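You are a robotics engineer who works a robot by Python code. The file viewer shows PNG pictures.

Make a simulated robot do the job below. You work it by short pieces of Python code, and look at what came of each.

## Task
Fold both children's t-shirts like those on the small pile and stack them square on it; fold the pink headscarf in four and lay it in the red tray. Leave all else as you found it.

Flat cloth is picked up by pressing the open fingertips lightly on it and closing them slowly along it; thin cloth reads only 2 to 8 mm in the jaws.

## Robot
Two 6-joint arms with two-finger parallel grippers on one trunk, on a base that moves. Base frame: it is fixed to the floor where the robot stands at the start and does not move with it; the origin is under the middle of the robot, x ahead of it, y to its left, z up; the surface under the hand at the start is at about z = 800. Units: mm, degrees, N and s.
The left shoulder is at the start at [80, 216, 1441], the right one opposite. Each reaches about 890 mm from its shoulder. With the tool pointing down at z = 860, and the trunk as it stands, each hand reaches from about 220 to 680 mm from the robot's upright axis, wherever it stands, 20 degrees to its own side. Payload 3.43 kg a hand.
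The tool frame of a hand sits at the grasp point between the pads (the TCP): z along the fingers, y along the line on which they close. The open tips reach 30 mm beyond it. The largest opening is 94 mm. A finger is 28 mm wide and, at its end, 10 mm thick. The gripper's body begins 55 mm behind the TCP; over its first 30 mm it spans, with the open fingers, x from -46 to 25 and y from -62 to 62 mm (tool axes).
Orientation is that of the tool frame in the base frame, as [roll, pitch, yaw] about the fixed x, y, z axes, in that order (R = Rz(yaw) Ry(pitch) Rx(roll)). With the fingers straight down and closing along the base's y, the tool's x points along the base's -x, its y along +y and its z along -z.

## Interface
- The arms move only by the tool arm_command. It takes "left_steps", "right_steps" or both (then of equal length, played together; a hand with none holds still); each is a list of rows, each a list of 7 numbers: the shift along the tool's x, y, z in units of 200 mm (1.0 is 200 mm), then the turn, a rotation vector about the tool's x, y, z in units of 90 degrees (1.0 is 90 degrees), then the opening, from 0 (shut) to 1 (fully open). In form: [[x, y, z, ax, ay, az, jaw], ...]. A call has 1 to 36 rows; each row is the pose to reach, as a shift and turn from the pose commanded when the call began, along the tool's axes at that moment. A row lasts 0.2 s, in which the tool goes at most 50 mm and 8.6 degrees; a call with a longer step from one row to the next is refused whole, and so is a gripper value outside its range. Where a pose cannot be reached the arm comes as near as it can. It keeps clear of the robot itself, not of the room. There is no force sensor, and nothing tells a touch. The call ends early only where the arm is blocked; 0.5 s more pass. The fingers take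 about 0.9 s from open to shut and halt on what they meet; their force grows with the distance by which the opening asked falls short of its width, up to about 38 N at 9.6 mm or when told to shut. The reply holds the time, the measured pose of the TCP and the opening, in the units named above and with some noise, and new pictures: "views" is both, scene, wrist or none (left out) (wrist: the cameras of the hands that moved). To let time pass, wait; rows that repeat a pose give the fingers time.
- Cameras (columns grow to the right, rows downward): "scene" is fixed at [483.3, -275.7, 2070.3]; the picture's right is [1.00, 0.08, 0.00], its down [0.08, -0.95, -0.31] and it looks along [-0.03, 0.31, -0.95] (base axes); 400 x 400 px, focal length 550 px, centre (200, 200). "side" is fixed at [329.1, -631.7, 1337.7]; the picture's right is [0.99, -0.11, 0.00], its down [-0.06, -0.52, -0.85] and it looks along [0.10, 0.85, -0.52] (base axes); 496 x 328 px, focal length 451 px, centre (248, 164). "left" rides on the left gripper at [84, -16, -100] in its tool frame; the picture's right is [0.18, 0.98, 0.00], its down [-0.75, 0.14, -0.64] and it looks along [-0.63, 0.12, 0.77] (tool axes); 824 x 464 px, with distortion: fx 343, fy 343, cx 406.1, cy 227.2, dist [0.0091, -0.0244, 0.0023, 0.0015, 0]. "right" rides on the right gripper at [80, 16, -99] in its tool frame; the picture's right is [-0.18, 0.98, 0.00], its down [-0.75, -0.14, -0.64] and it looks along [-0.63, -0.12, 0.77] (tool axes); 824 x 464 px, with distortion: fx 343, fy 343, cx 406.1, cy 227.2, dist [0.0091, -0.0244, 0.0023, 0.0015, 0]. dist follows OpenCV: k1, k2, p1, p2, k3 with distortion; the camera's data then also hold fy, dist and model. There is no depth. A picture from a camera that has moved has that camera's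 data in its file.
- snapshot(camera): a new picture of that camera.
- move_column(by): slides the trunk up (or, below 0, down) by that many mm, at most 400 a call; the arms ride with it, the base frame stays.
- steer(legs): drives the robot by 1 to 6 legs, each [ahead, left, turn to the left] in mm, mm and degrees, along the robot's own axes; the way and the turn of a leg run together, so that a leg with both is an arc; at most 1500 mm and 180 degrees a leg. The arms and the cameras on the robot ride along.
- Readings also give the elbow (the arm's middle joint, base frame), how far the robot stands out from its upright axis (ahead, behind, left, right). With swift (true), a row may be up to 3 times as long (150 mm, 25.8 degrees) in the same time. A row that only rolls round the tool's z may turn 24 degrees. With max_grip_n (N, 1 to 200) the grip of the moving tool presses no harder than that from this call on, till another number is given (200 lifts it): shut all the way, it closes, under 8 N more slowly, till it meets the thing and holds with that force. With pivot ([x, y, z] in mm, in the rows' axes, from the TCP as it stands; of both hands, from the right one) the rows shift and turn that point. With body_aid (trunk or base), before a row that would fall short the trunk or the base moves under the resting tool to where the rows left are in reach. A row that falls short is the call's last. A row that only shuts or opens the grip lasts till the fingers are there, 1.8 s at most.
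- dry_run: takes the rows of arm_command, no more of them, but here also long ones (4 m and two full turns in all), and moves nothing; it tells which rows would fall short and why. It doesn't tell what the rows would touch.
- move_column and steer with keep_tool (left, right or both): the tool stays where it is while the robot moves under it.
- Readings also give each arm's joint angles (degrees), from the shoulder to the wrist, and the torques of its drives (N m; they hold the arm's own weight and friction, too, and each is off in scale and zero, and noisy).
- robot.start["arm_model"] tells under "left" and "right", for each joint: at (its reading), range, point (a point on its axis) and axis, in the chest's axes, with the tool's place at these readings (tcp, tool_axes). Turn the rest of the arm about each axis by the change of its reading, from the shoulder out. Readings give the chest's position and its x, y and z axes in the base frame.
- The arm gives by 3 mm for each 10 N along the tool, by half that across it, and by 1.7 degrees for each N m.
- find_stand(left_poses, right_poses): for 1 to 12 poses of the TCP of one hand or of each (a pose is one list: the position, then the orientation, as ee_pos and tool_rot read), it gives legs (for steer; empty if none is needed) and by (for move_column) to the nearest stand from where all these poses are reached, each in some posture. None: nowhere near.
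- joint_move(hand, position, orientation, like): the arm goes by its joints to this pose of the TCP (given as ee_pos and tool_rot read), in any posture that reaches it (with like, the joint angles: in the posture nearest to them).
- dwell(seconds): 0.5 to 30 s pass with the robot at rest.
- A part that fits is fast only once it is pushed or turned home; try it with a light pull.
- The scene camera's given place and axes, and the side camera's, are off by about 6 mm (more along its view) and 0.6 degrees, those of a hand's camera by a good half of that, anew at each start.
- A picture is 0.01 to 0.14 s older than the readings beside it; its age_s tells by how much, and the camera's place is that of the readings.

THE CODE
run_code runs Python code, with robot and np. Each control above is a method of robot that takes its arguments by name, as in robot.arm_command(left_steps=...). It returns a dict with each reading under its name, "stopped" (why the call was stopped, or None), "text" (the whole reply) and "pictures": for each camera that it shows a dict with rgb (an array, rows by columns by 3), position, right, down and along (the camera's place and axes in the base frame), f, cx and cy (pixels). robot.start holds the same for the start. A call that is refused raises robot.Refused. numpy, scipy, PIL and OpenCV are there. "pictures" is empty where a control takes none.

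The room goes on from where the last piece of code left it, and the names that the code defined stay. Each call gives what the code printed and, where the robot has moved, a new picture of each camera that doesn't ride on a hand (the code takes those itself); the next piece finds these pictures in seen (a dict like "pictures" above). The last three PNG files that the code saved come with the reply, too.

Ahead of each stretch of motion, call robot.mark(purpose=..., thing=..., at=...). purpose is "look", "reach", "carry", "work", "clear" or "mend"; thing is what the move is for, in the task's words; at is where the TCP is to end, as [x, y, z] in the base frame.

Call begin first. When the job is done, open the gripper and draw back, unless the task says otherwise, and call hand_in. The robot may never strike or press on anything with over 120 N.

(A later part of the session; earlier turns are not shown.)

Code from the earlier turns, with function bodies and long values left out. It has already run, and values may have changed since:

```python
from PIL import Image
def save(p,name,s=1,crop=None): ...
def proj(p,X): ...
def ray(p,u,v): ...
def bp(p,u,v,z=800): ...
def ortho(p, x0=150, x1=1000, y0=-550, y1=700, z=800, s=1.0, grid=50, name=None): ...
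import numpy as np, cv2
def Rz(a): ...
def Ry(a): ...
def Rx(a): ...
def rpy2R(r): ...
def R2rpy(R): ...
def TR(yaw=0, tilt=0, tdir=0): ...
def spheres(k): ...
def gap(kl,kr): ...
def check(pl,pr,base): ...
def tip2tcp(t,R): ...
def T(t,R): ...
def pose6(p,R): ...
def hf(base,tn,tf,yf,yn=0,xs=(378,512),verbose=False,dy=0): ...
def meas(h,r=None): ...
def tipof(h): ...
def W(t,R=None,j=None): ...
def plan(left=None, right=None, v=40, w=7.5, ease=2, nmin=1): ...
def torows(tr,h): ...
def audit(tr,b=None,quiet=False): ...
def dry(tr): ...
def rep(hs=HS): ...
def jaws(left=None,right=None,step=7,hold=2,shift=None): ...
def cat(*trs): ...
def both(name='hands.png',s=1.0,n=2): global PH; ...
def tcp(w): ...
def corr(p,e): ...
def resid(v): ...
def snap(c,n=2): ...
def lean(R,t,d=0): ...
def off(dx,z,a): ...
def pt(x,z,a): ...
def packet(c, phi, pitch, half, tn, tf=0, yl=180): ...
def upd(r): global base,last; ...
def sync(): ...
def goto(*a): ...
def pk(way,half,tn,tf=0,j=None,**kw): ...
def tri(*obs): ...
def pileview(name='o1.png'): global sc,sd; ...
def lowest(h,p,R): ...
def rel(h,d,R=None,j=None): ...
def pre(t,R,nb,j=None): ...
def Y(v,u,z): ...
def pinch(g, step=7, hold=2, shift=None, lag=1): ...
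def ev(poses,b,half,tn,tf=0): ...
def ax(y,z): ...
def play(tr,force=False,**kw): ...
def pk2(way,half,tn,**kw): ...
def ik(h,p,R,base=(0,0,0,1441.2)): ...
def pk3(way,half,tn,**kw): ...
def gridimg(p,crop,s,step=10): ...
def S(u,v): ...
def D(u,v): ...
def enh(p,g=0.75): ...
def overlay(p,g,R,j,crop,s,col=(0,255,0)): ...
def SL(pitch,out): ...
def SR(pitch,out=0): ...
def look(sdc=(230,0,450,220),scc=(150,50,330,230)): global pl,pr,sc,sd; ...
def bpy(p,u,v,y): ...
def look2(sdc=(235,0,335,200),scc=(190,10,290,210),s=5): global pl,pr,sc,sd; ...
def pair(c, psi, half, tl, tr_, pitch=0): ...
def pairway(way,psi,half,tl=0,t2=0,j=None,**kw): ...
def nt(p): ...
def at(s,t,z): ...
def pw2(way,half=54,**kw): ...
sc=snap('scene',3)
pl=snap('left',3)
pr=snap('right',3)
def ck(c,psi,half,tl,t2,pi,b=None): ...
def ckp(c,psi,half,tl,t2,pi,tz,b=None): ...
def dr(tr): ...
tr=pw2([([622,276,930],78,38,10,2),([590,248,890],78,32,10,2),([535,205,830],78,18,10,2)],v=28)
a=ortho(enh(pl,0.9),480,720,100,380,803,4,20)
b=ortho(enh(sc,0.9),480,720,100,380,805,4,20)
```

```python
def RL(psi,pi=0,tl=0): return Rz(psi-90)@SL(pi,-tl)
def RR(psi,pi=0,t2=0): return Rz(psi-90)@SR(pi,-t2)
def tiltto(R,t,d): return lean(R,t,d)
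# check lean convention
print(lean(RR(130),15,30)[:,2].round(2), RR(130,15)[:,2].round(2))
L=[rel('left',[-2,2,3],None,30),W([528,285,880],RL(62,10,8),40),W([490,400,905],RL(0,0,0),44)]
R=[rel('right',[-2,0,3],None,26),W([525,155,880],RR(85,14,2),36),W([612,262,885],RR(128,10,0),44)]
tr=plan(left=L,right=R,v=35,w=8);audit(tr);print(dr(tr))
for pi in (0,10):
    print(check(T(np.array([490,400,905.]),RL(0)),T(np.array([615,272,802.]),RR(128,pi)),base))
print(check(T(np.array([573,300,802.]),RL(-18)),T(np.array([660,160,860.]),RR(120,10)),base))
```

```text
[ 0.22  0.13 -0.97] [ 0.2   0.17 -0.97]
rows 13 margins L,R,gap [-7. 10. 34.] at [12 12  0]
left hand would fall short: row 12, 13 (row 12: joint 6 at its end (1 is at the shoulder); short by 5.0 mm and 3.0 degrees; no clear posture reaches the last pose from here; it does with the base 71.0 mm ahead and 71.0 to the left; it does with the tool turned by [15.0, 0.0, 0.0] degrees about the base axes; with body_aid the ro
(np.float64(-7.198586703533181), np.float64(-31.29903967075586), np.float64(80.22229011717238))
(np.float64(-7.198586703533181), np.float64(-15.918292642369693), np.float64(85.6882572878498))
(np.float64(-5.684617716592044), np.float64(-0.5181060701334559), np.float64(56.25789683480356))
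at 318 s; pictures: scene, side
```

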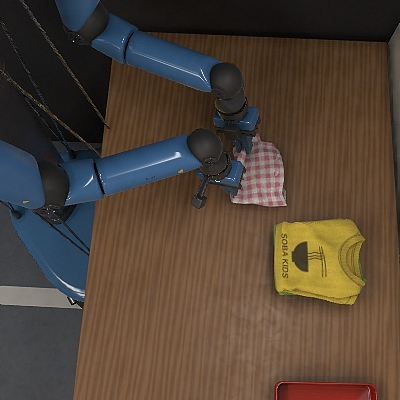

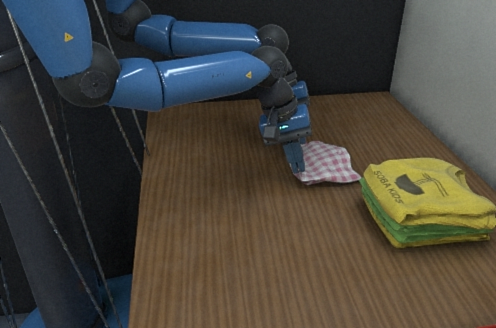

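```python
def mg(h,t,R,tz=None,b=None):
    b=b or base
    k=ik(h,*T(np.array(t,float),R),(b[0],b[1],b[2],tz or b[3])); return int(round(k['mg']))
for tz in (1448,1400,1370,1340,1310):
    print(tz,'R',[(psi,t2,mg('right',[615,272,802],RR(psi,0,t2),tz)) for psi in (90,110,130) for t2 in (0,15)],
      'L',[(psi,tl,mg('left',[573,300,802],RL(psi,0,tl),tz)) for psi in (-18,20) for tl in (0,-12)], 'Lw',mg('left',[490,400,890],lean(RL(10),15,0),tz))
```

```text
1448 R [(90, 0, -31), (90, 15, -23), (110, 0, -31), (110, 15, -32), (130, 0, -31), (130, 15, -40)] L [(-18, 0, -6), (-18, -12, -5), (20, 0, 28), (20, -12, 33)] Lw 3
1400 R [(90, 0, -18), (90, 15, -10), (110, 0, -18), (110, 15, -19), (130, 0, -18), (130, 15, -27)] L [(-18, 0, -6), (-18, -12, -5), (20, 0, 19), (20, -12, 28)] Lw 3
1370 R [(90, 0, -11), (90, 15, -2), (110, 0, -11), (110, 15, -11), (130, 0, -11), (130, 15, -20)] L [(-18, 0, -6), (-18, -12, -5), (20, 0, 14), (20, -12, 23)] Lw 3
1340 R [(90, 0, -4), (90, 15, 5), (110, 0, -4), (110, 15, -4), (130, 0, -4), (130, 15, -13)] L [(-18, 0, -6), (-18, -12, -5), (20, 0, 9), (20, -12, 18)] Lw 3
1310 R [(90, 0, 2), (90, 15, 12), (110, 0, 2), (110, 15, 3), (130, 0, 2), (130, 15, -7)] L [(-18, 0, -6), (-18, -12, -6), (20, 0, 3), (20, -12, 12)] Lw 2
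at 318 s; pictures: none, as the robot has not moved
```

```python
for psi in (170,180,195,207):
    print(psi,[(t2,mg('right',[612,275,808],RR(psi,0,t2))) for t2 in (-20,-25,-30,-35)],[(t2,mg('right',[612,275,880],RR(psi,0,t2))) for t2 in (-25,-30)])
for psi in (0,15,27):
    print(psi,[(t2,mg('right',[612,275,808],RR(psi,0,t2))) for t2 in (20,25,30,35)])
print([(psi,pi,mg('right',[612,275,808],RR(psi,pi,0))) for psi in (100,120,135) for pi in (20,25,30)])
print([(psi,mg('left',[573,300,802],RL(psi))) for psi in (-18,-10,0,10,20,160,180,200)])
print(robot.start['arm_model']['right'])
```

```text
170 [(-20, -8), (-25, -5), (-30, -3), (-35, -2)] [(-25, 7), (-30, 6)]
180 [(-20, -5), (-25, -1), (-30, 2), (-35, 4)] [(-25, 9), (-30, 7)]
195 [(-20, -2), (-25, 3), (-30, 7), (-35, 9)] [(-25, 8), (-30, 10)]
207 [(-20, -8), (-25, -8), (-30, -8), (-35, -7)] [(-25, -8), (-30, -8)]
0 [(20, -5), (25, -1), (30, 2), (35, 4)]
15 [(20, -2), (25, 3), (30, 7), (35, 9)]
27 [(20, -1), (25, 4), (30, 8), (35, 11)]
[(100, 20, -2), (100, 25, 2), (100, 30, 6), (120, 20, -1), (120, 25, 4), (120, 30, 8), (135, 20, -2), (135, 25, 2), (135, 30, 5)]
[(-18, -6), (-10, -2), (0, 8), (10, 18), (20, 28), (160, 28), (180, 28), (200, 28)]
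{'at': [-19.45, 19.97, 0.0, 85.04, -0.02, -104.97, 19.42], 'range': [[-107.0, 107.0], [-66.0, 124.0], [0.0, 0.0], [2.0, 147.0], [-164.0, 164.0], [-115.0, 115.0], [-172.0, 172.0]], 'point': [[79.6, -215.7, 102.1], [79.7, -215.7, 0.2], [114.7, -203.4, -102.0], [229.2, -162.9, -327.8], [330.8, -127.0, -337.2], [527.5, -57.6, -281.2], [527.6, -57.6, -351.2]], 'axis': [[0.0002, 0.0001, -1.0], [0.333, -0.9429, 0.0], [0.0, 0.0, 0.0], [0.333, -0.9429, 0.0], [0.9107, 0.3216, 0.2591], [0.3329, -0.943, 0.0004], [0.0009, -0.0001, -1.0]], 'slides': [False, False, False, False, False, False, False], 'tcp': [527.7, -57.6, -486.2], 'tool_axes': [[-1.0, -0.0005, -0.0009], [-0.0005, 1.0, -0.0001], [0.0009, -0.0001, -1.0]]}
at 318 s; pictures: none, as the robot has not moved
```

```python
L=[rel('left',[-2,2,3],None,30),W([525,292,885],RL(64,10,8),40),W([500,400,905],RL(40,2,2),44),W([520,435,900],RL(15,0,0),44)]
R=[rel('right',[-2,0,3],None,26),W([522,152,885],RR(92,16,0),36),W([555,190,895],RR(140,22,-12),44),W([603,268,872],RR(192,0,-28),50)]
tr=plan(left=L,right=R,v=35,w=8);audit(tr);print(dr(tr))
```

```text
rows 17 margins L,R,gap [ 1. 10. 35.] at [16 16  0]
every row is in reach
at 318 s; pictures: scene, side
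```

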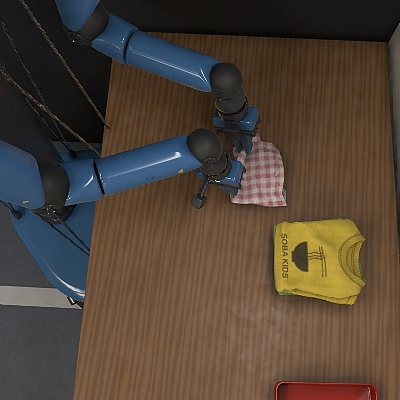

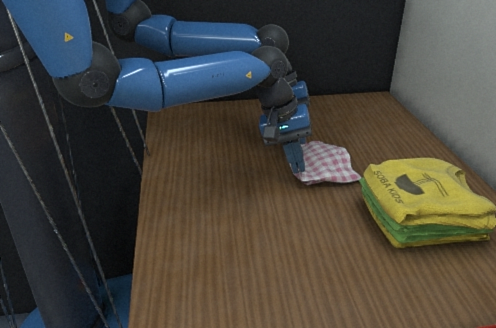

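```python
robot.mark(purpose='mend',thing='pink headscarf',at=[590,265,900])
t0=plan(left=[rel('left',[-2,2,0],None,32)],right=[rel('right',[-2,0,0],None,26)],nmin=3)
play(t0)
tr=plan(left=L[1:],right=R[1:],v=35,w=8);audit(tr);play(tr)
look2((240,60,400,210),(190,80,330,230),5)
```

```text
left tip [543.3 259.9 832.6] err [-0.4 -0.1  0.2] rot 0.4 open 31.5 tq [-0.3, 6.33, -0.63, 7.01, 0.15, 0.46, -0.06]
right tip [521.4 151.2 831.3] err [-0.3 -1.1  0.8] rot 0.2 open 25.5 tq [-0.48, 9.06, 0.25, 6.08, -0.19, 0.4, -0.1]
t 319.4 base (59.7, 223.9, -18.2, 1448.6)
rows 17 margins L,R,gap [ 1. 10. 35.] at [16 16  0]
left tip [519.  435.3 900.6] err [-0.9  0.5  0.6] rot 0.4 open 43.5 tq [-0.21, 6.83, -0.6, 6.8, 0.01, 0.11, -0.03]
right tip [602.5 267.1 872.7] err [-0.3 -0.9  0.8] rot 0.4 open 49.5 tq [0.21, 12.13, 0.17, 6.72, -0.16, 0.73, -0.04]
t 323.4 base (59.6, 224.0, -18.2, 1448.6)
at 323 s; pictures: scene, side, o1.png, o2.png
```

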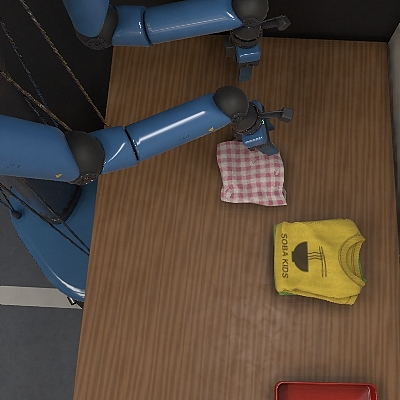

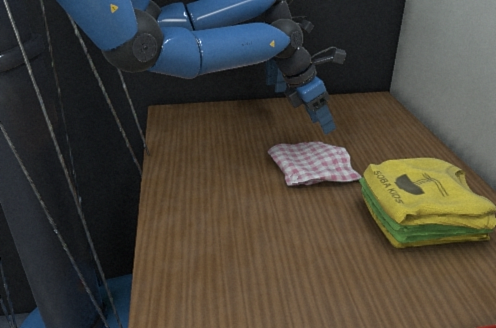

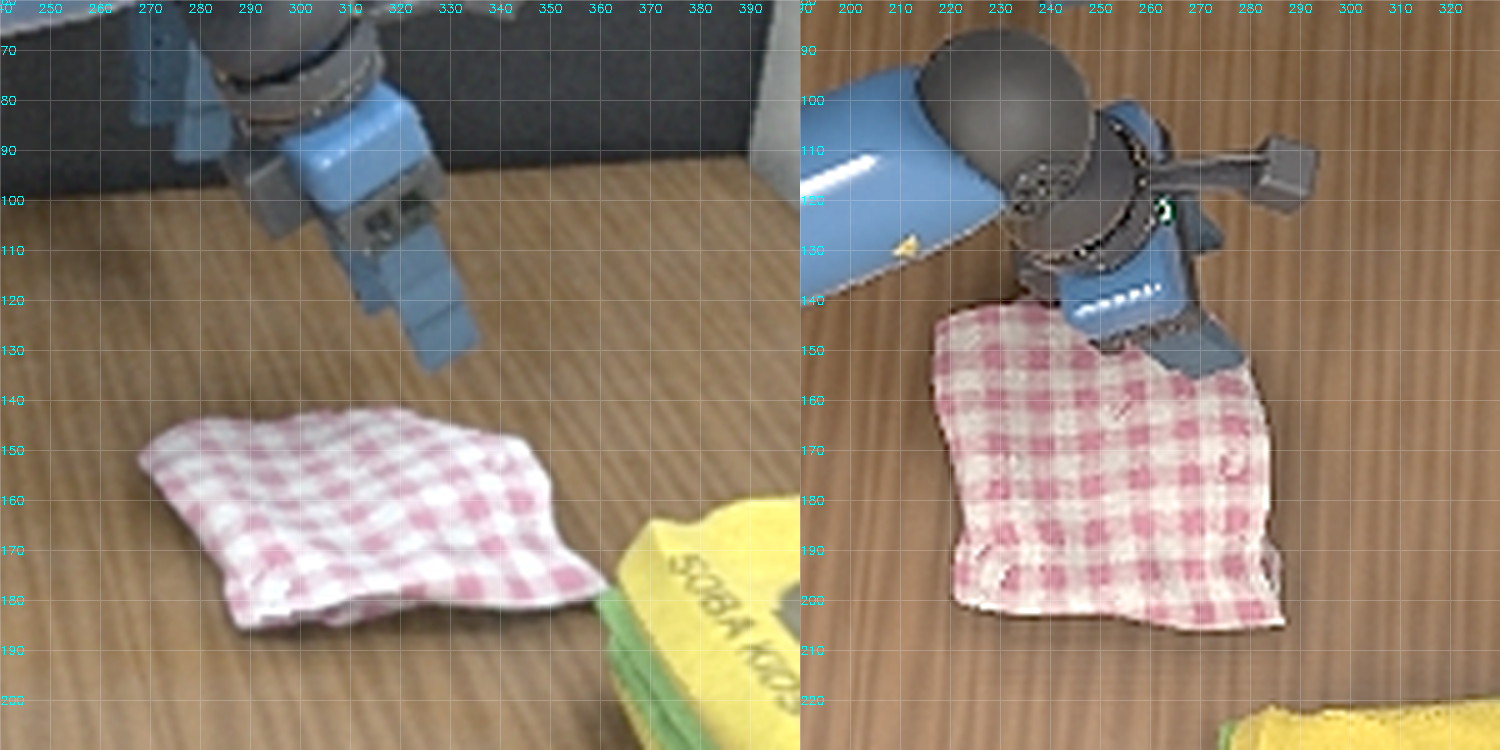

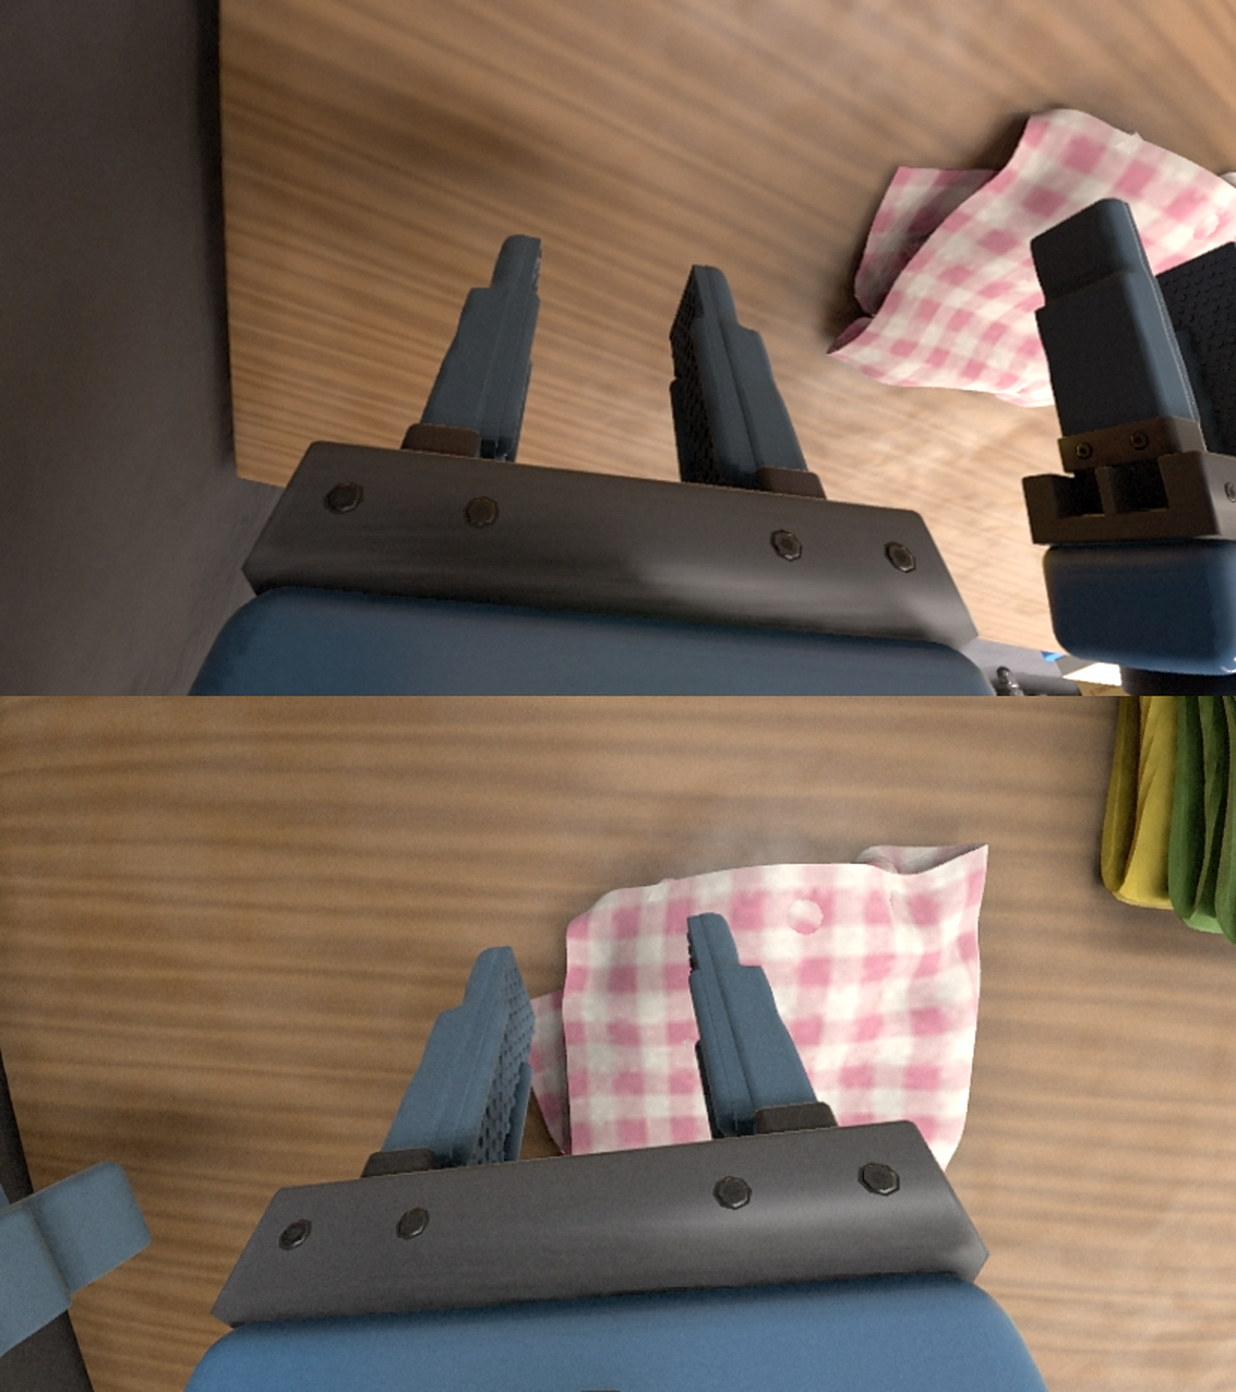

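```python
Image.fromarray(gridimg(enh(pl,1.0),(540,50,824,290),5,20)).save('o1.png')
Image.fromarray(gridimg(enh(pr,1.0),(330,80,680,330),4,20)).save('o2.png')
a=ortho(enh(pl,1),470,700,150,340,815,4,20);b=ortho(enh(pr,1),470,700,150,340,815,4,20)
Image.fromarray(np.hstack([a,b])).save('o3.png')
```

```text
at 323 s; pictures: o1.png, o2.png, o3.png
```

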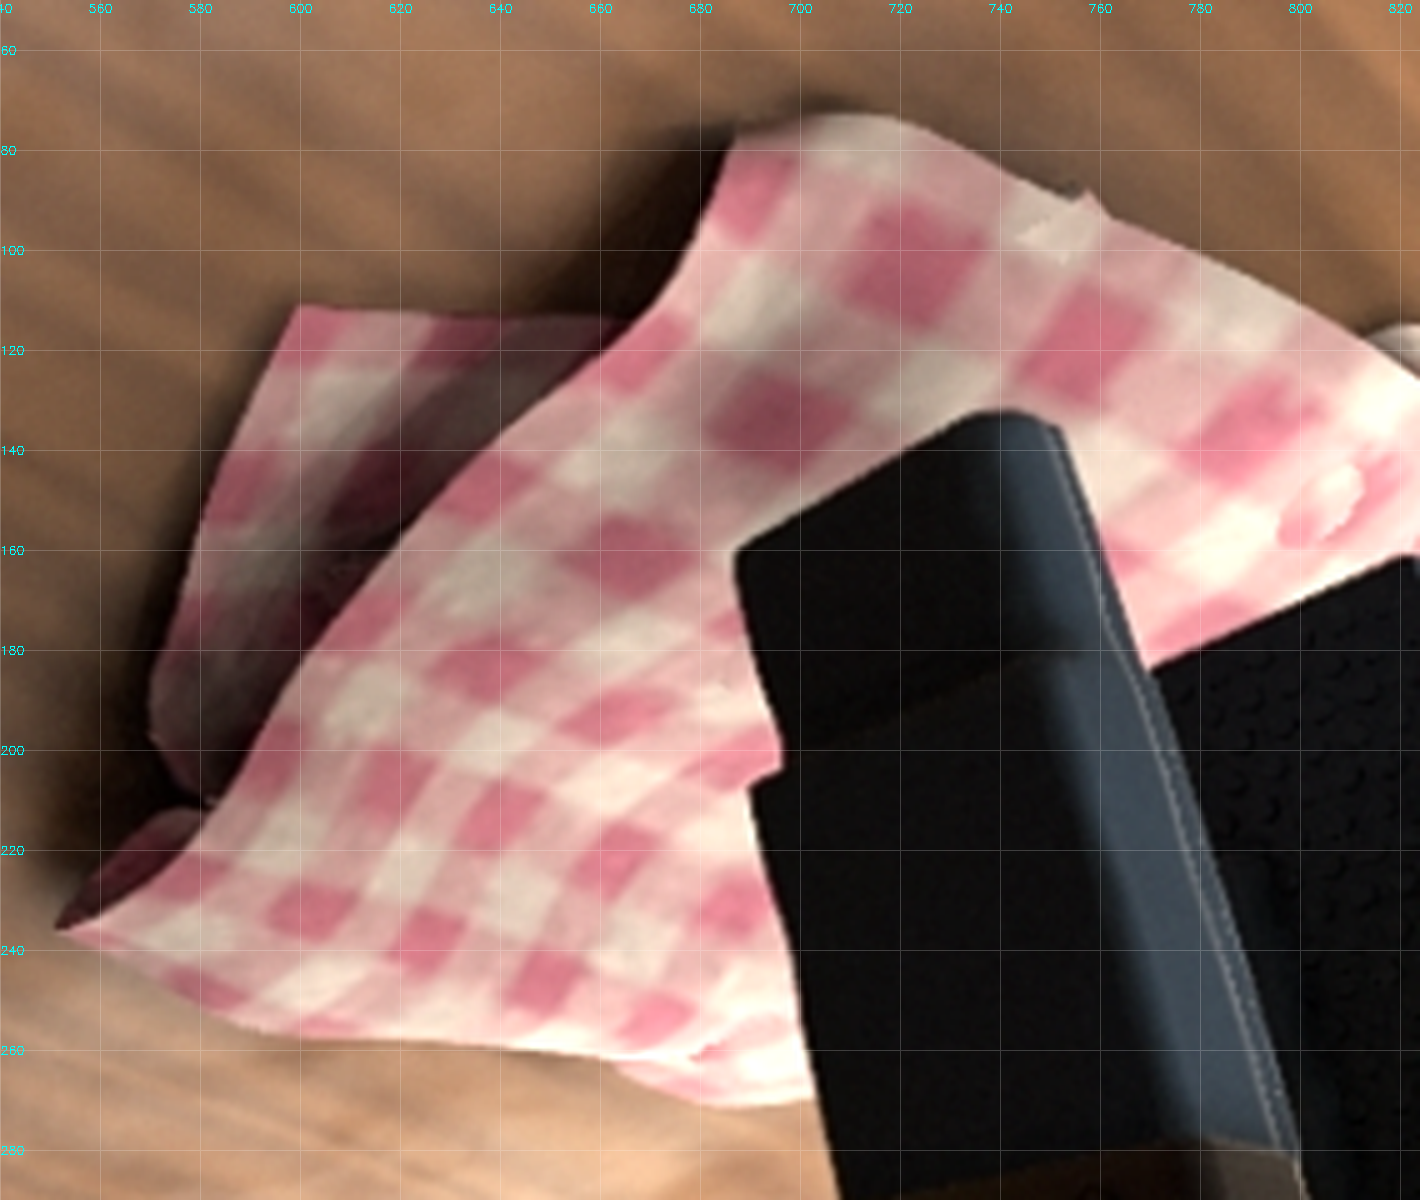

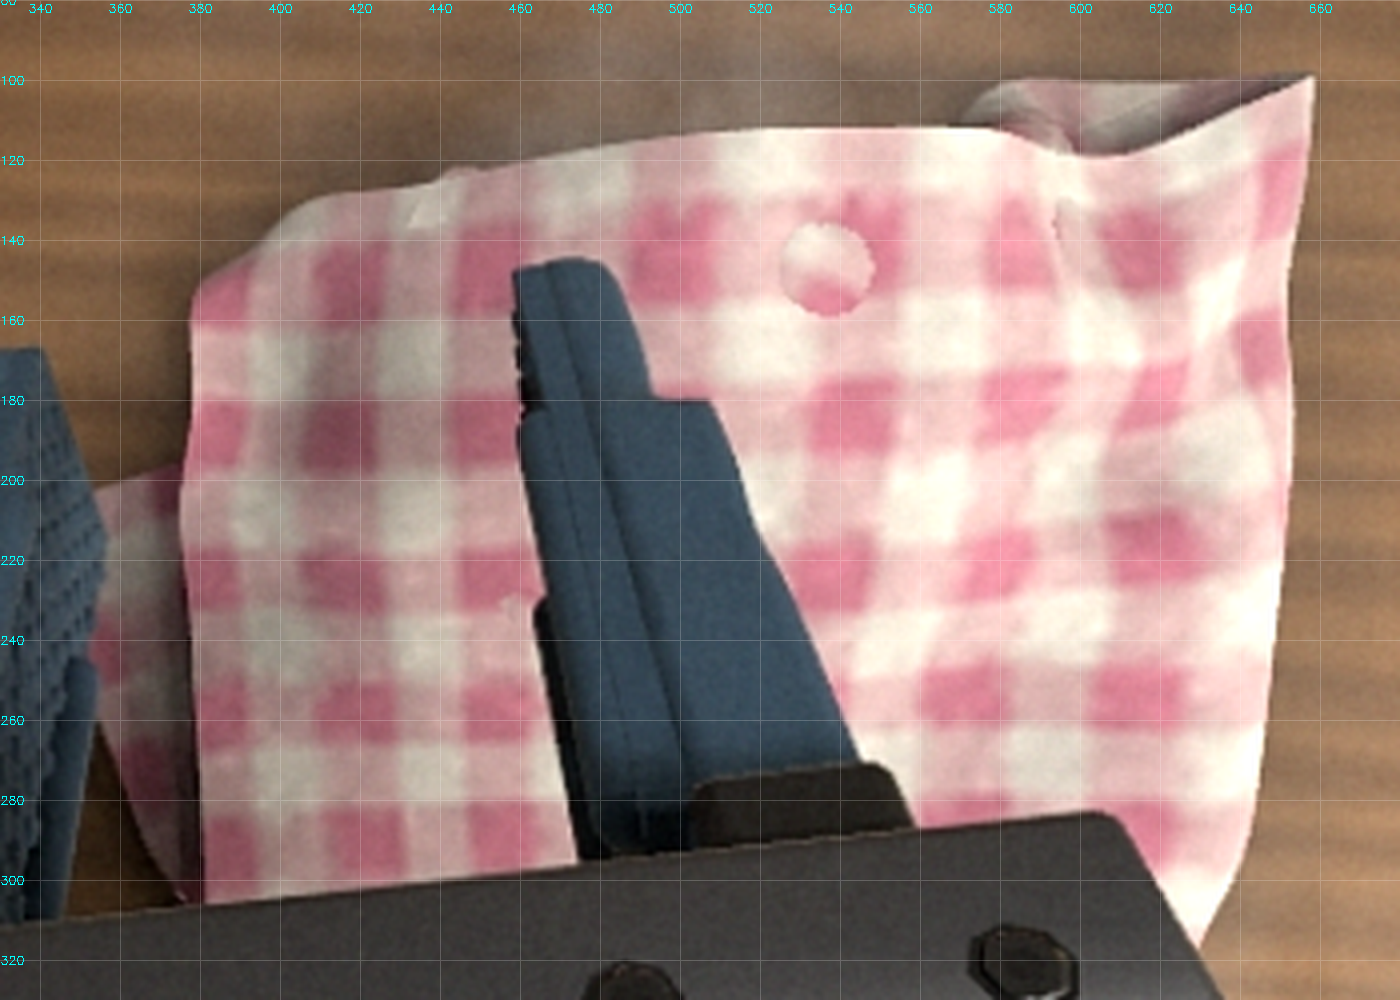

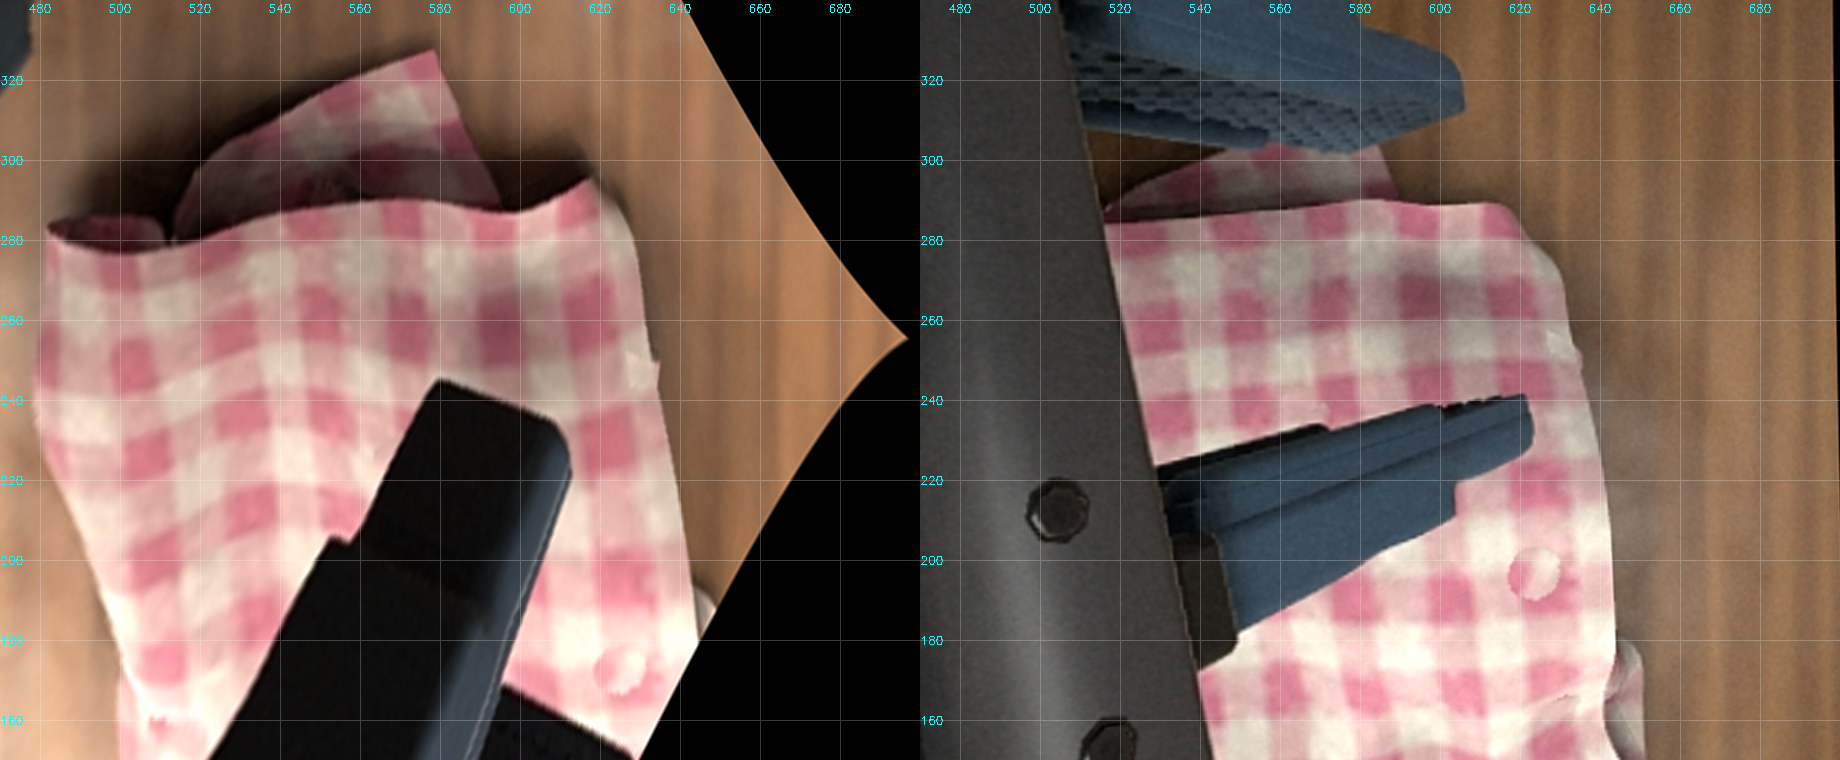

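```python
RB=RR(187,0,-28)
tB=np.array([619,283,806.3])
print(lowest('right',*T(tB,RB)), mg('right',tB,RB))
robot.mark(purpose='mend',thing='pink headscarf',at=T(tB,RB)[0].round().tolist())
tr=plan(right=[W(tB+[-2,0,25],RB,48),W(tB,RB,48)],v=20);audit(tr);play(tr)
look2((280,100,380,200),(220,110,320,210),8)
```

```text
(array([611., 247., 800.]), array([532., 335., 860.]), array([620., 289., 935.])) -1
rows 6 margins L,R,gap [ 1. -1. 46.] at [0 5 2]
right tip [618.8 282.3 808.9] err [-0.2 -0.7  2.6] rot 0.2 open 49.5 tq [-0.34, 12.78, -0.05, 4.61, -0.18, 0.55, -0.02]
t 325.0 base (58.9, 224.0, -18.2, 1448.8)
at 325 s; pictures: scene, side, o1.png, o2.png
```

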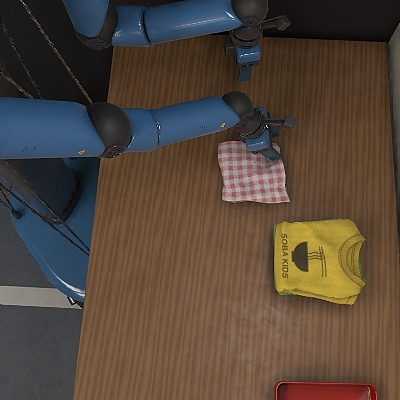

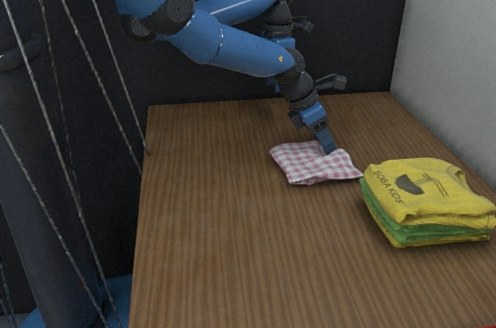

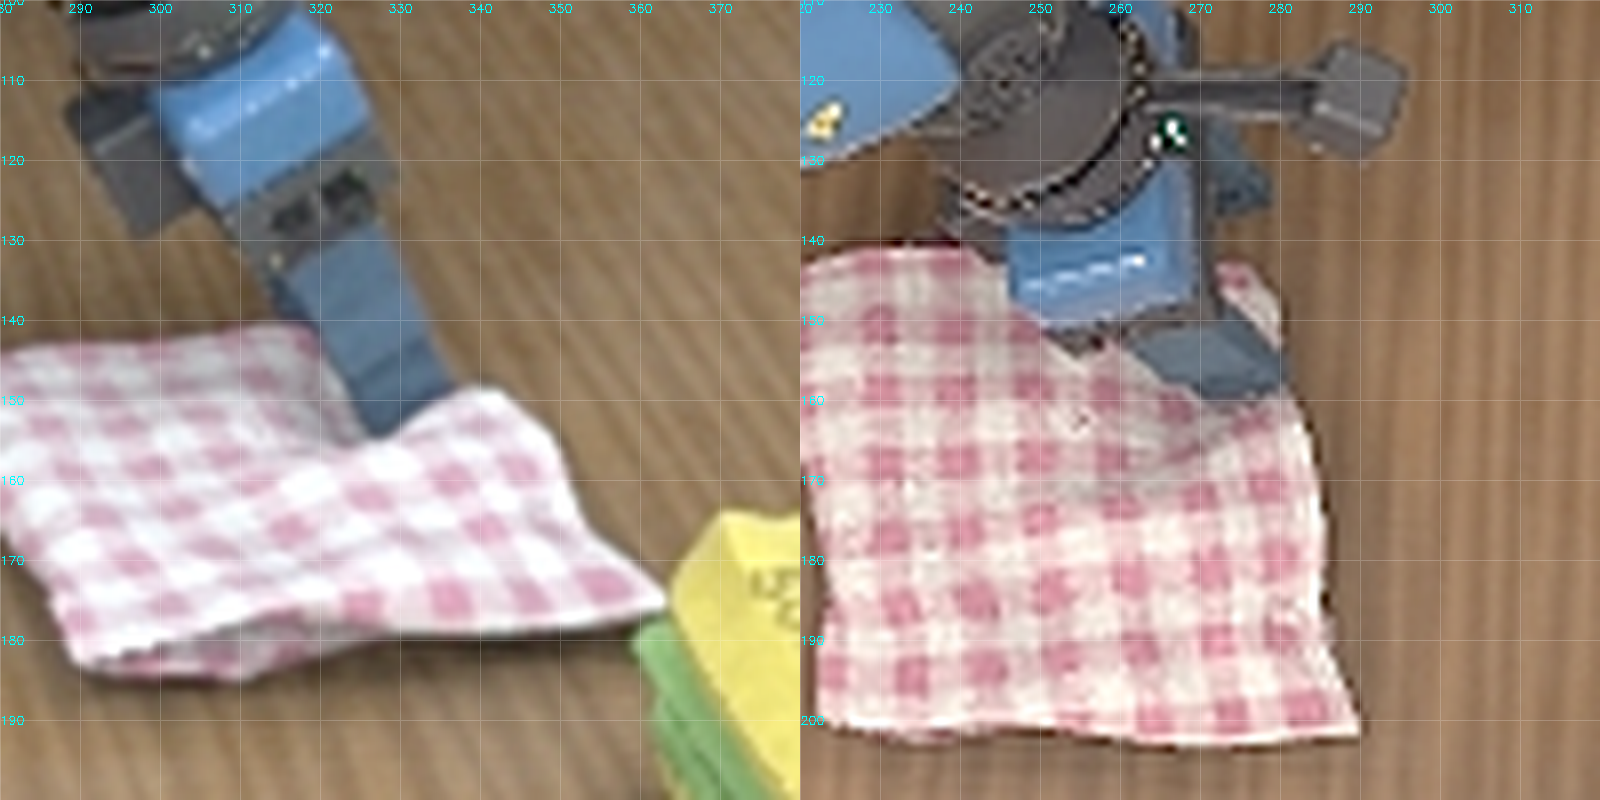

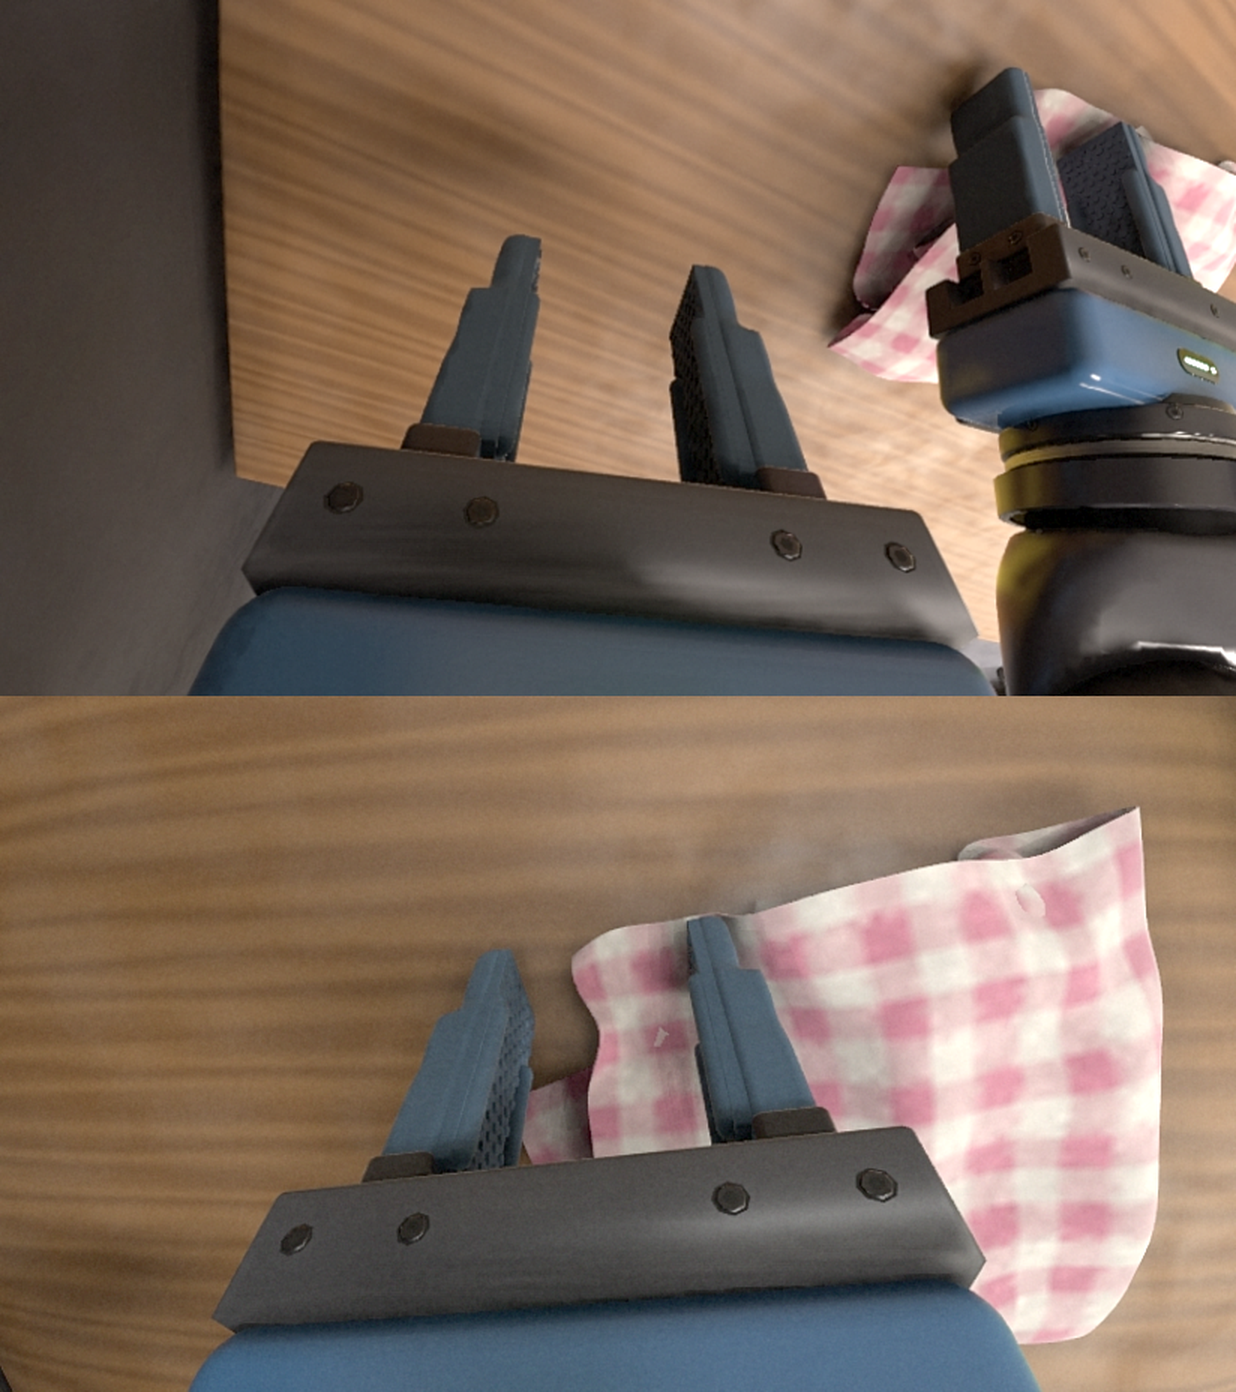

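```python
Image.fromarray(gridimg(enh(pl,0.6),(540,30,800,270),5,20)).save('o1.png')
Image.fromarray(gridimg(enh(pr,0.9),(320,120,580,330),5,20)).save('o2.png')
print(bp(pr,440,228,806),bp(pr,382,180,812),bp(pl,612,170,815))
```

```text
[599.68986524 266.61136105 806.        ] [622.92074277 291.53997474 812.        ] [549.65192804 286.40693521 815.        ]
at 325 s; pictures: o1.png, o2.png
```

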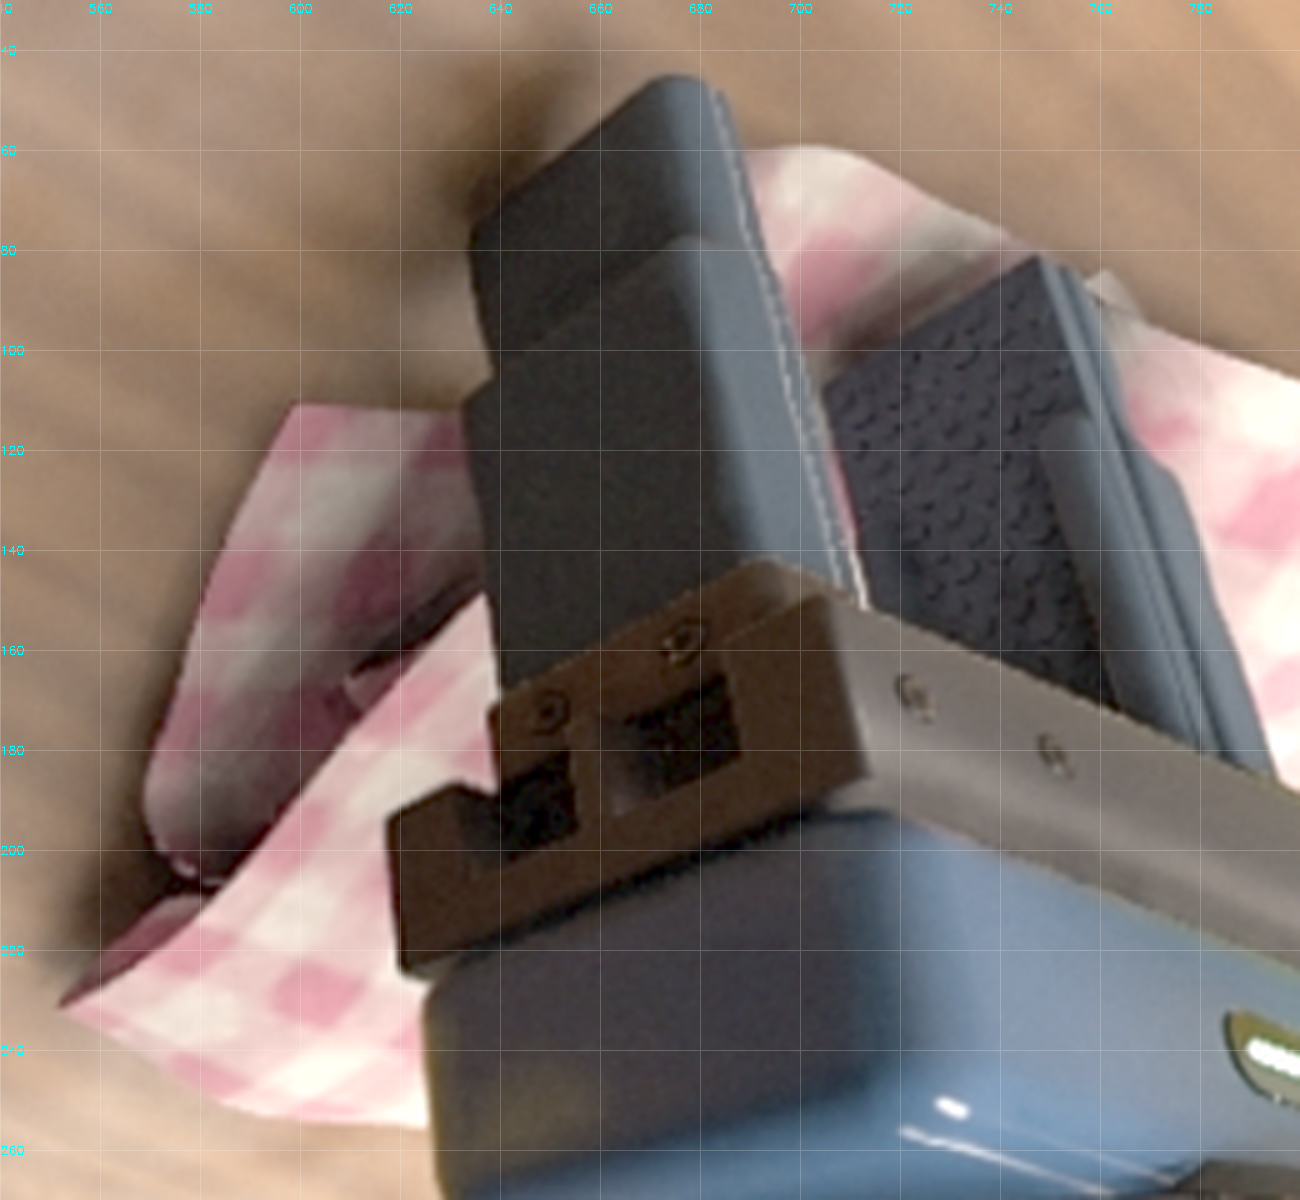

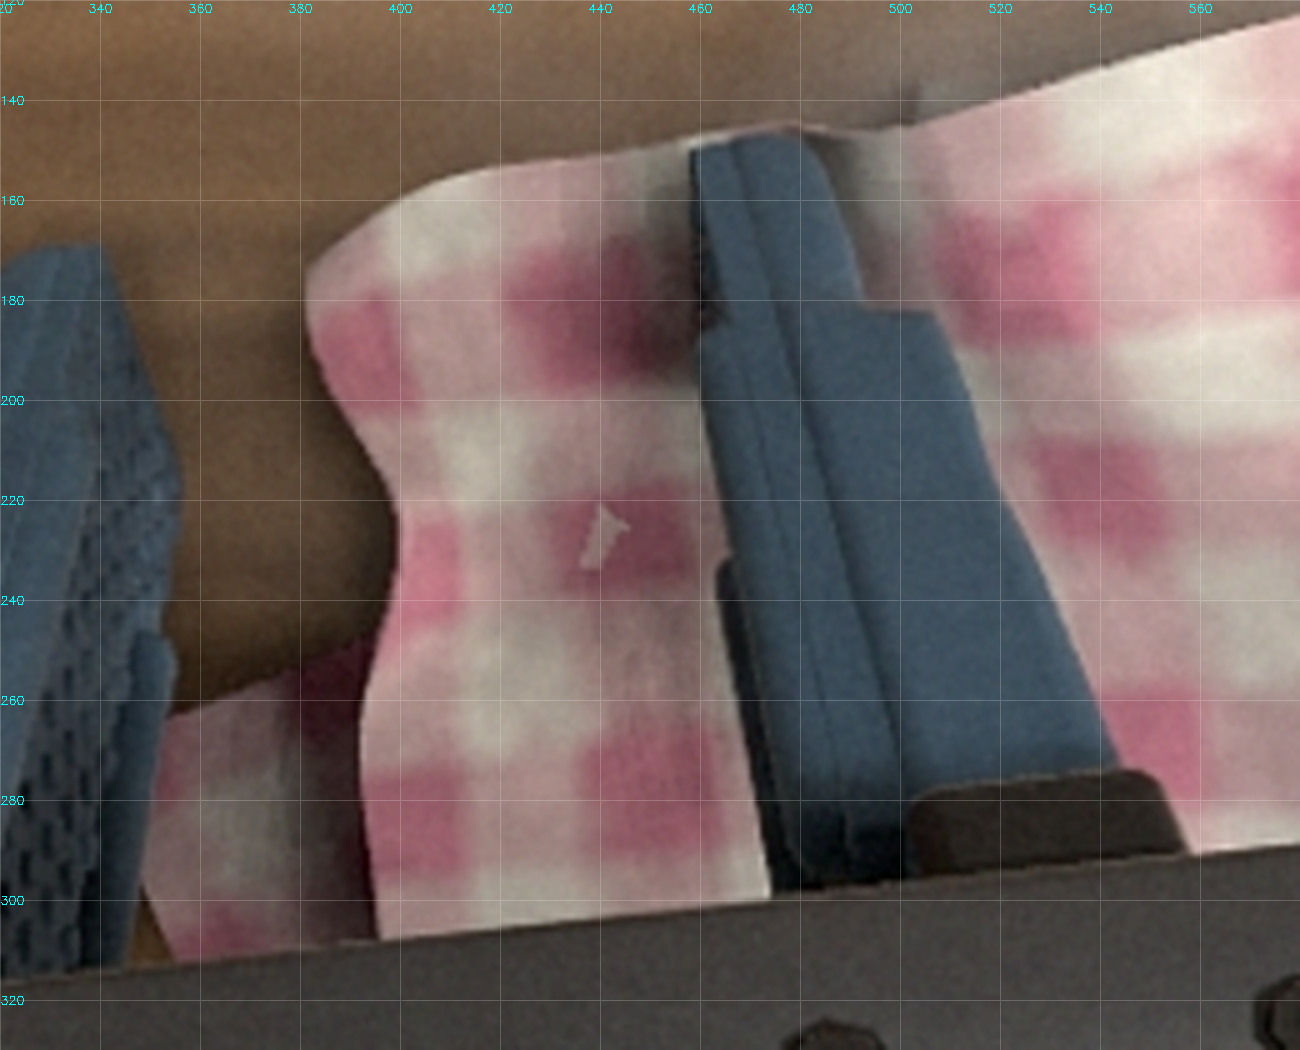

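```python
play(pinch(['right'],step=7,hold=3,shift={'right':[2.6,-22,1.5]},lag=1))
tr=plan(right=[rel('right',[2,-4,22]),rel('right',[8,-25,55],RR(178,6,-24))],v=20);play(tr)
look2((260,90,380,200),(210,110,330,220),7)
```

```text
right tip [621.1 259.8 808.9] err [-0.4 -1.2  1.1] rot 0.3 open 1.8 tq [-0.55, 12.05, 0.07, 4.71, -0.18, 0.39, -0.03]
t 328.8 base (59.2, 223.9, -18.2, 1448.7)
right tip [629.7 235.5 863. ] err [ 0.1 -0.4  0.2] rot 0.3 open 1.8 tq [-0.65, 12.69, 0.09, 5.92, -0.25, 0.49, -0.01]
t 330.4 base (59.6, 224.0, -18.2, 1448.6)
at 330 s; pictures: scene, side, o1.png, o2.png
```

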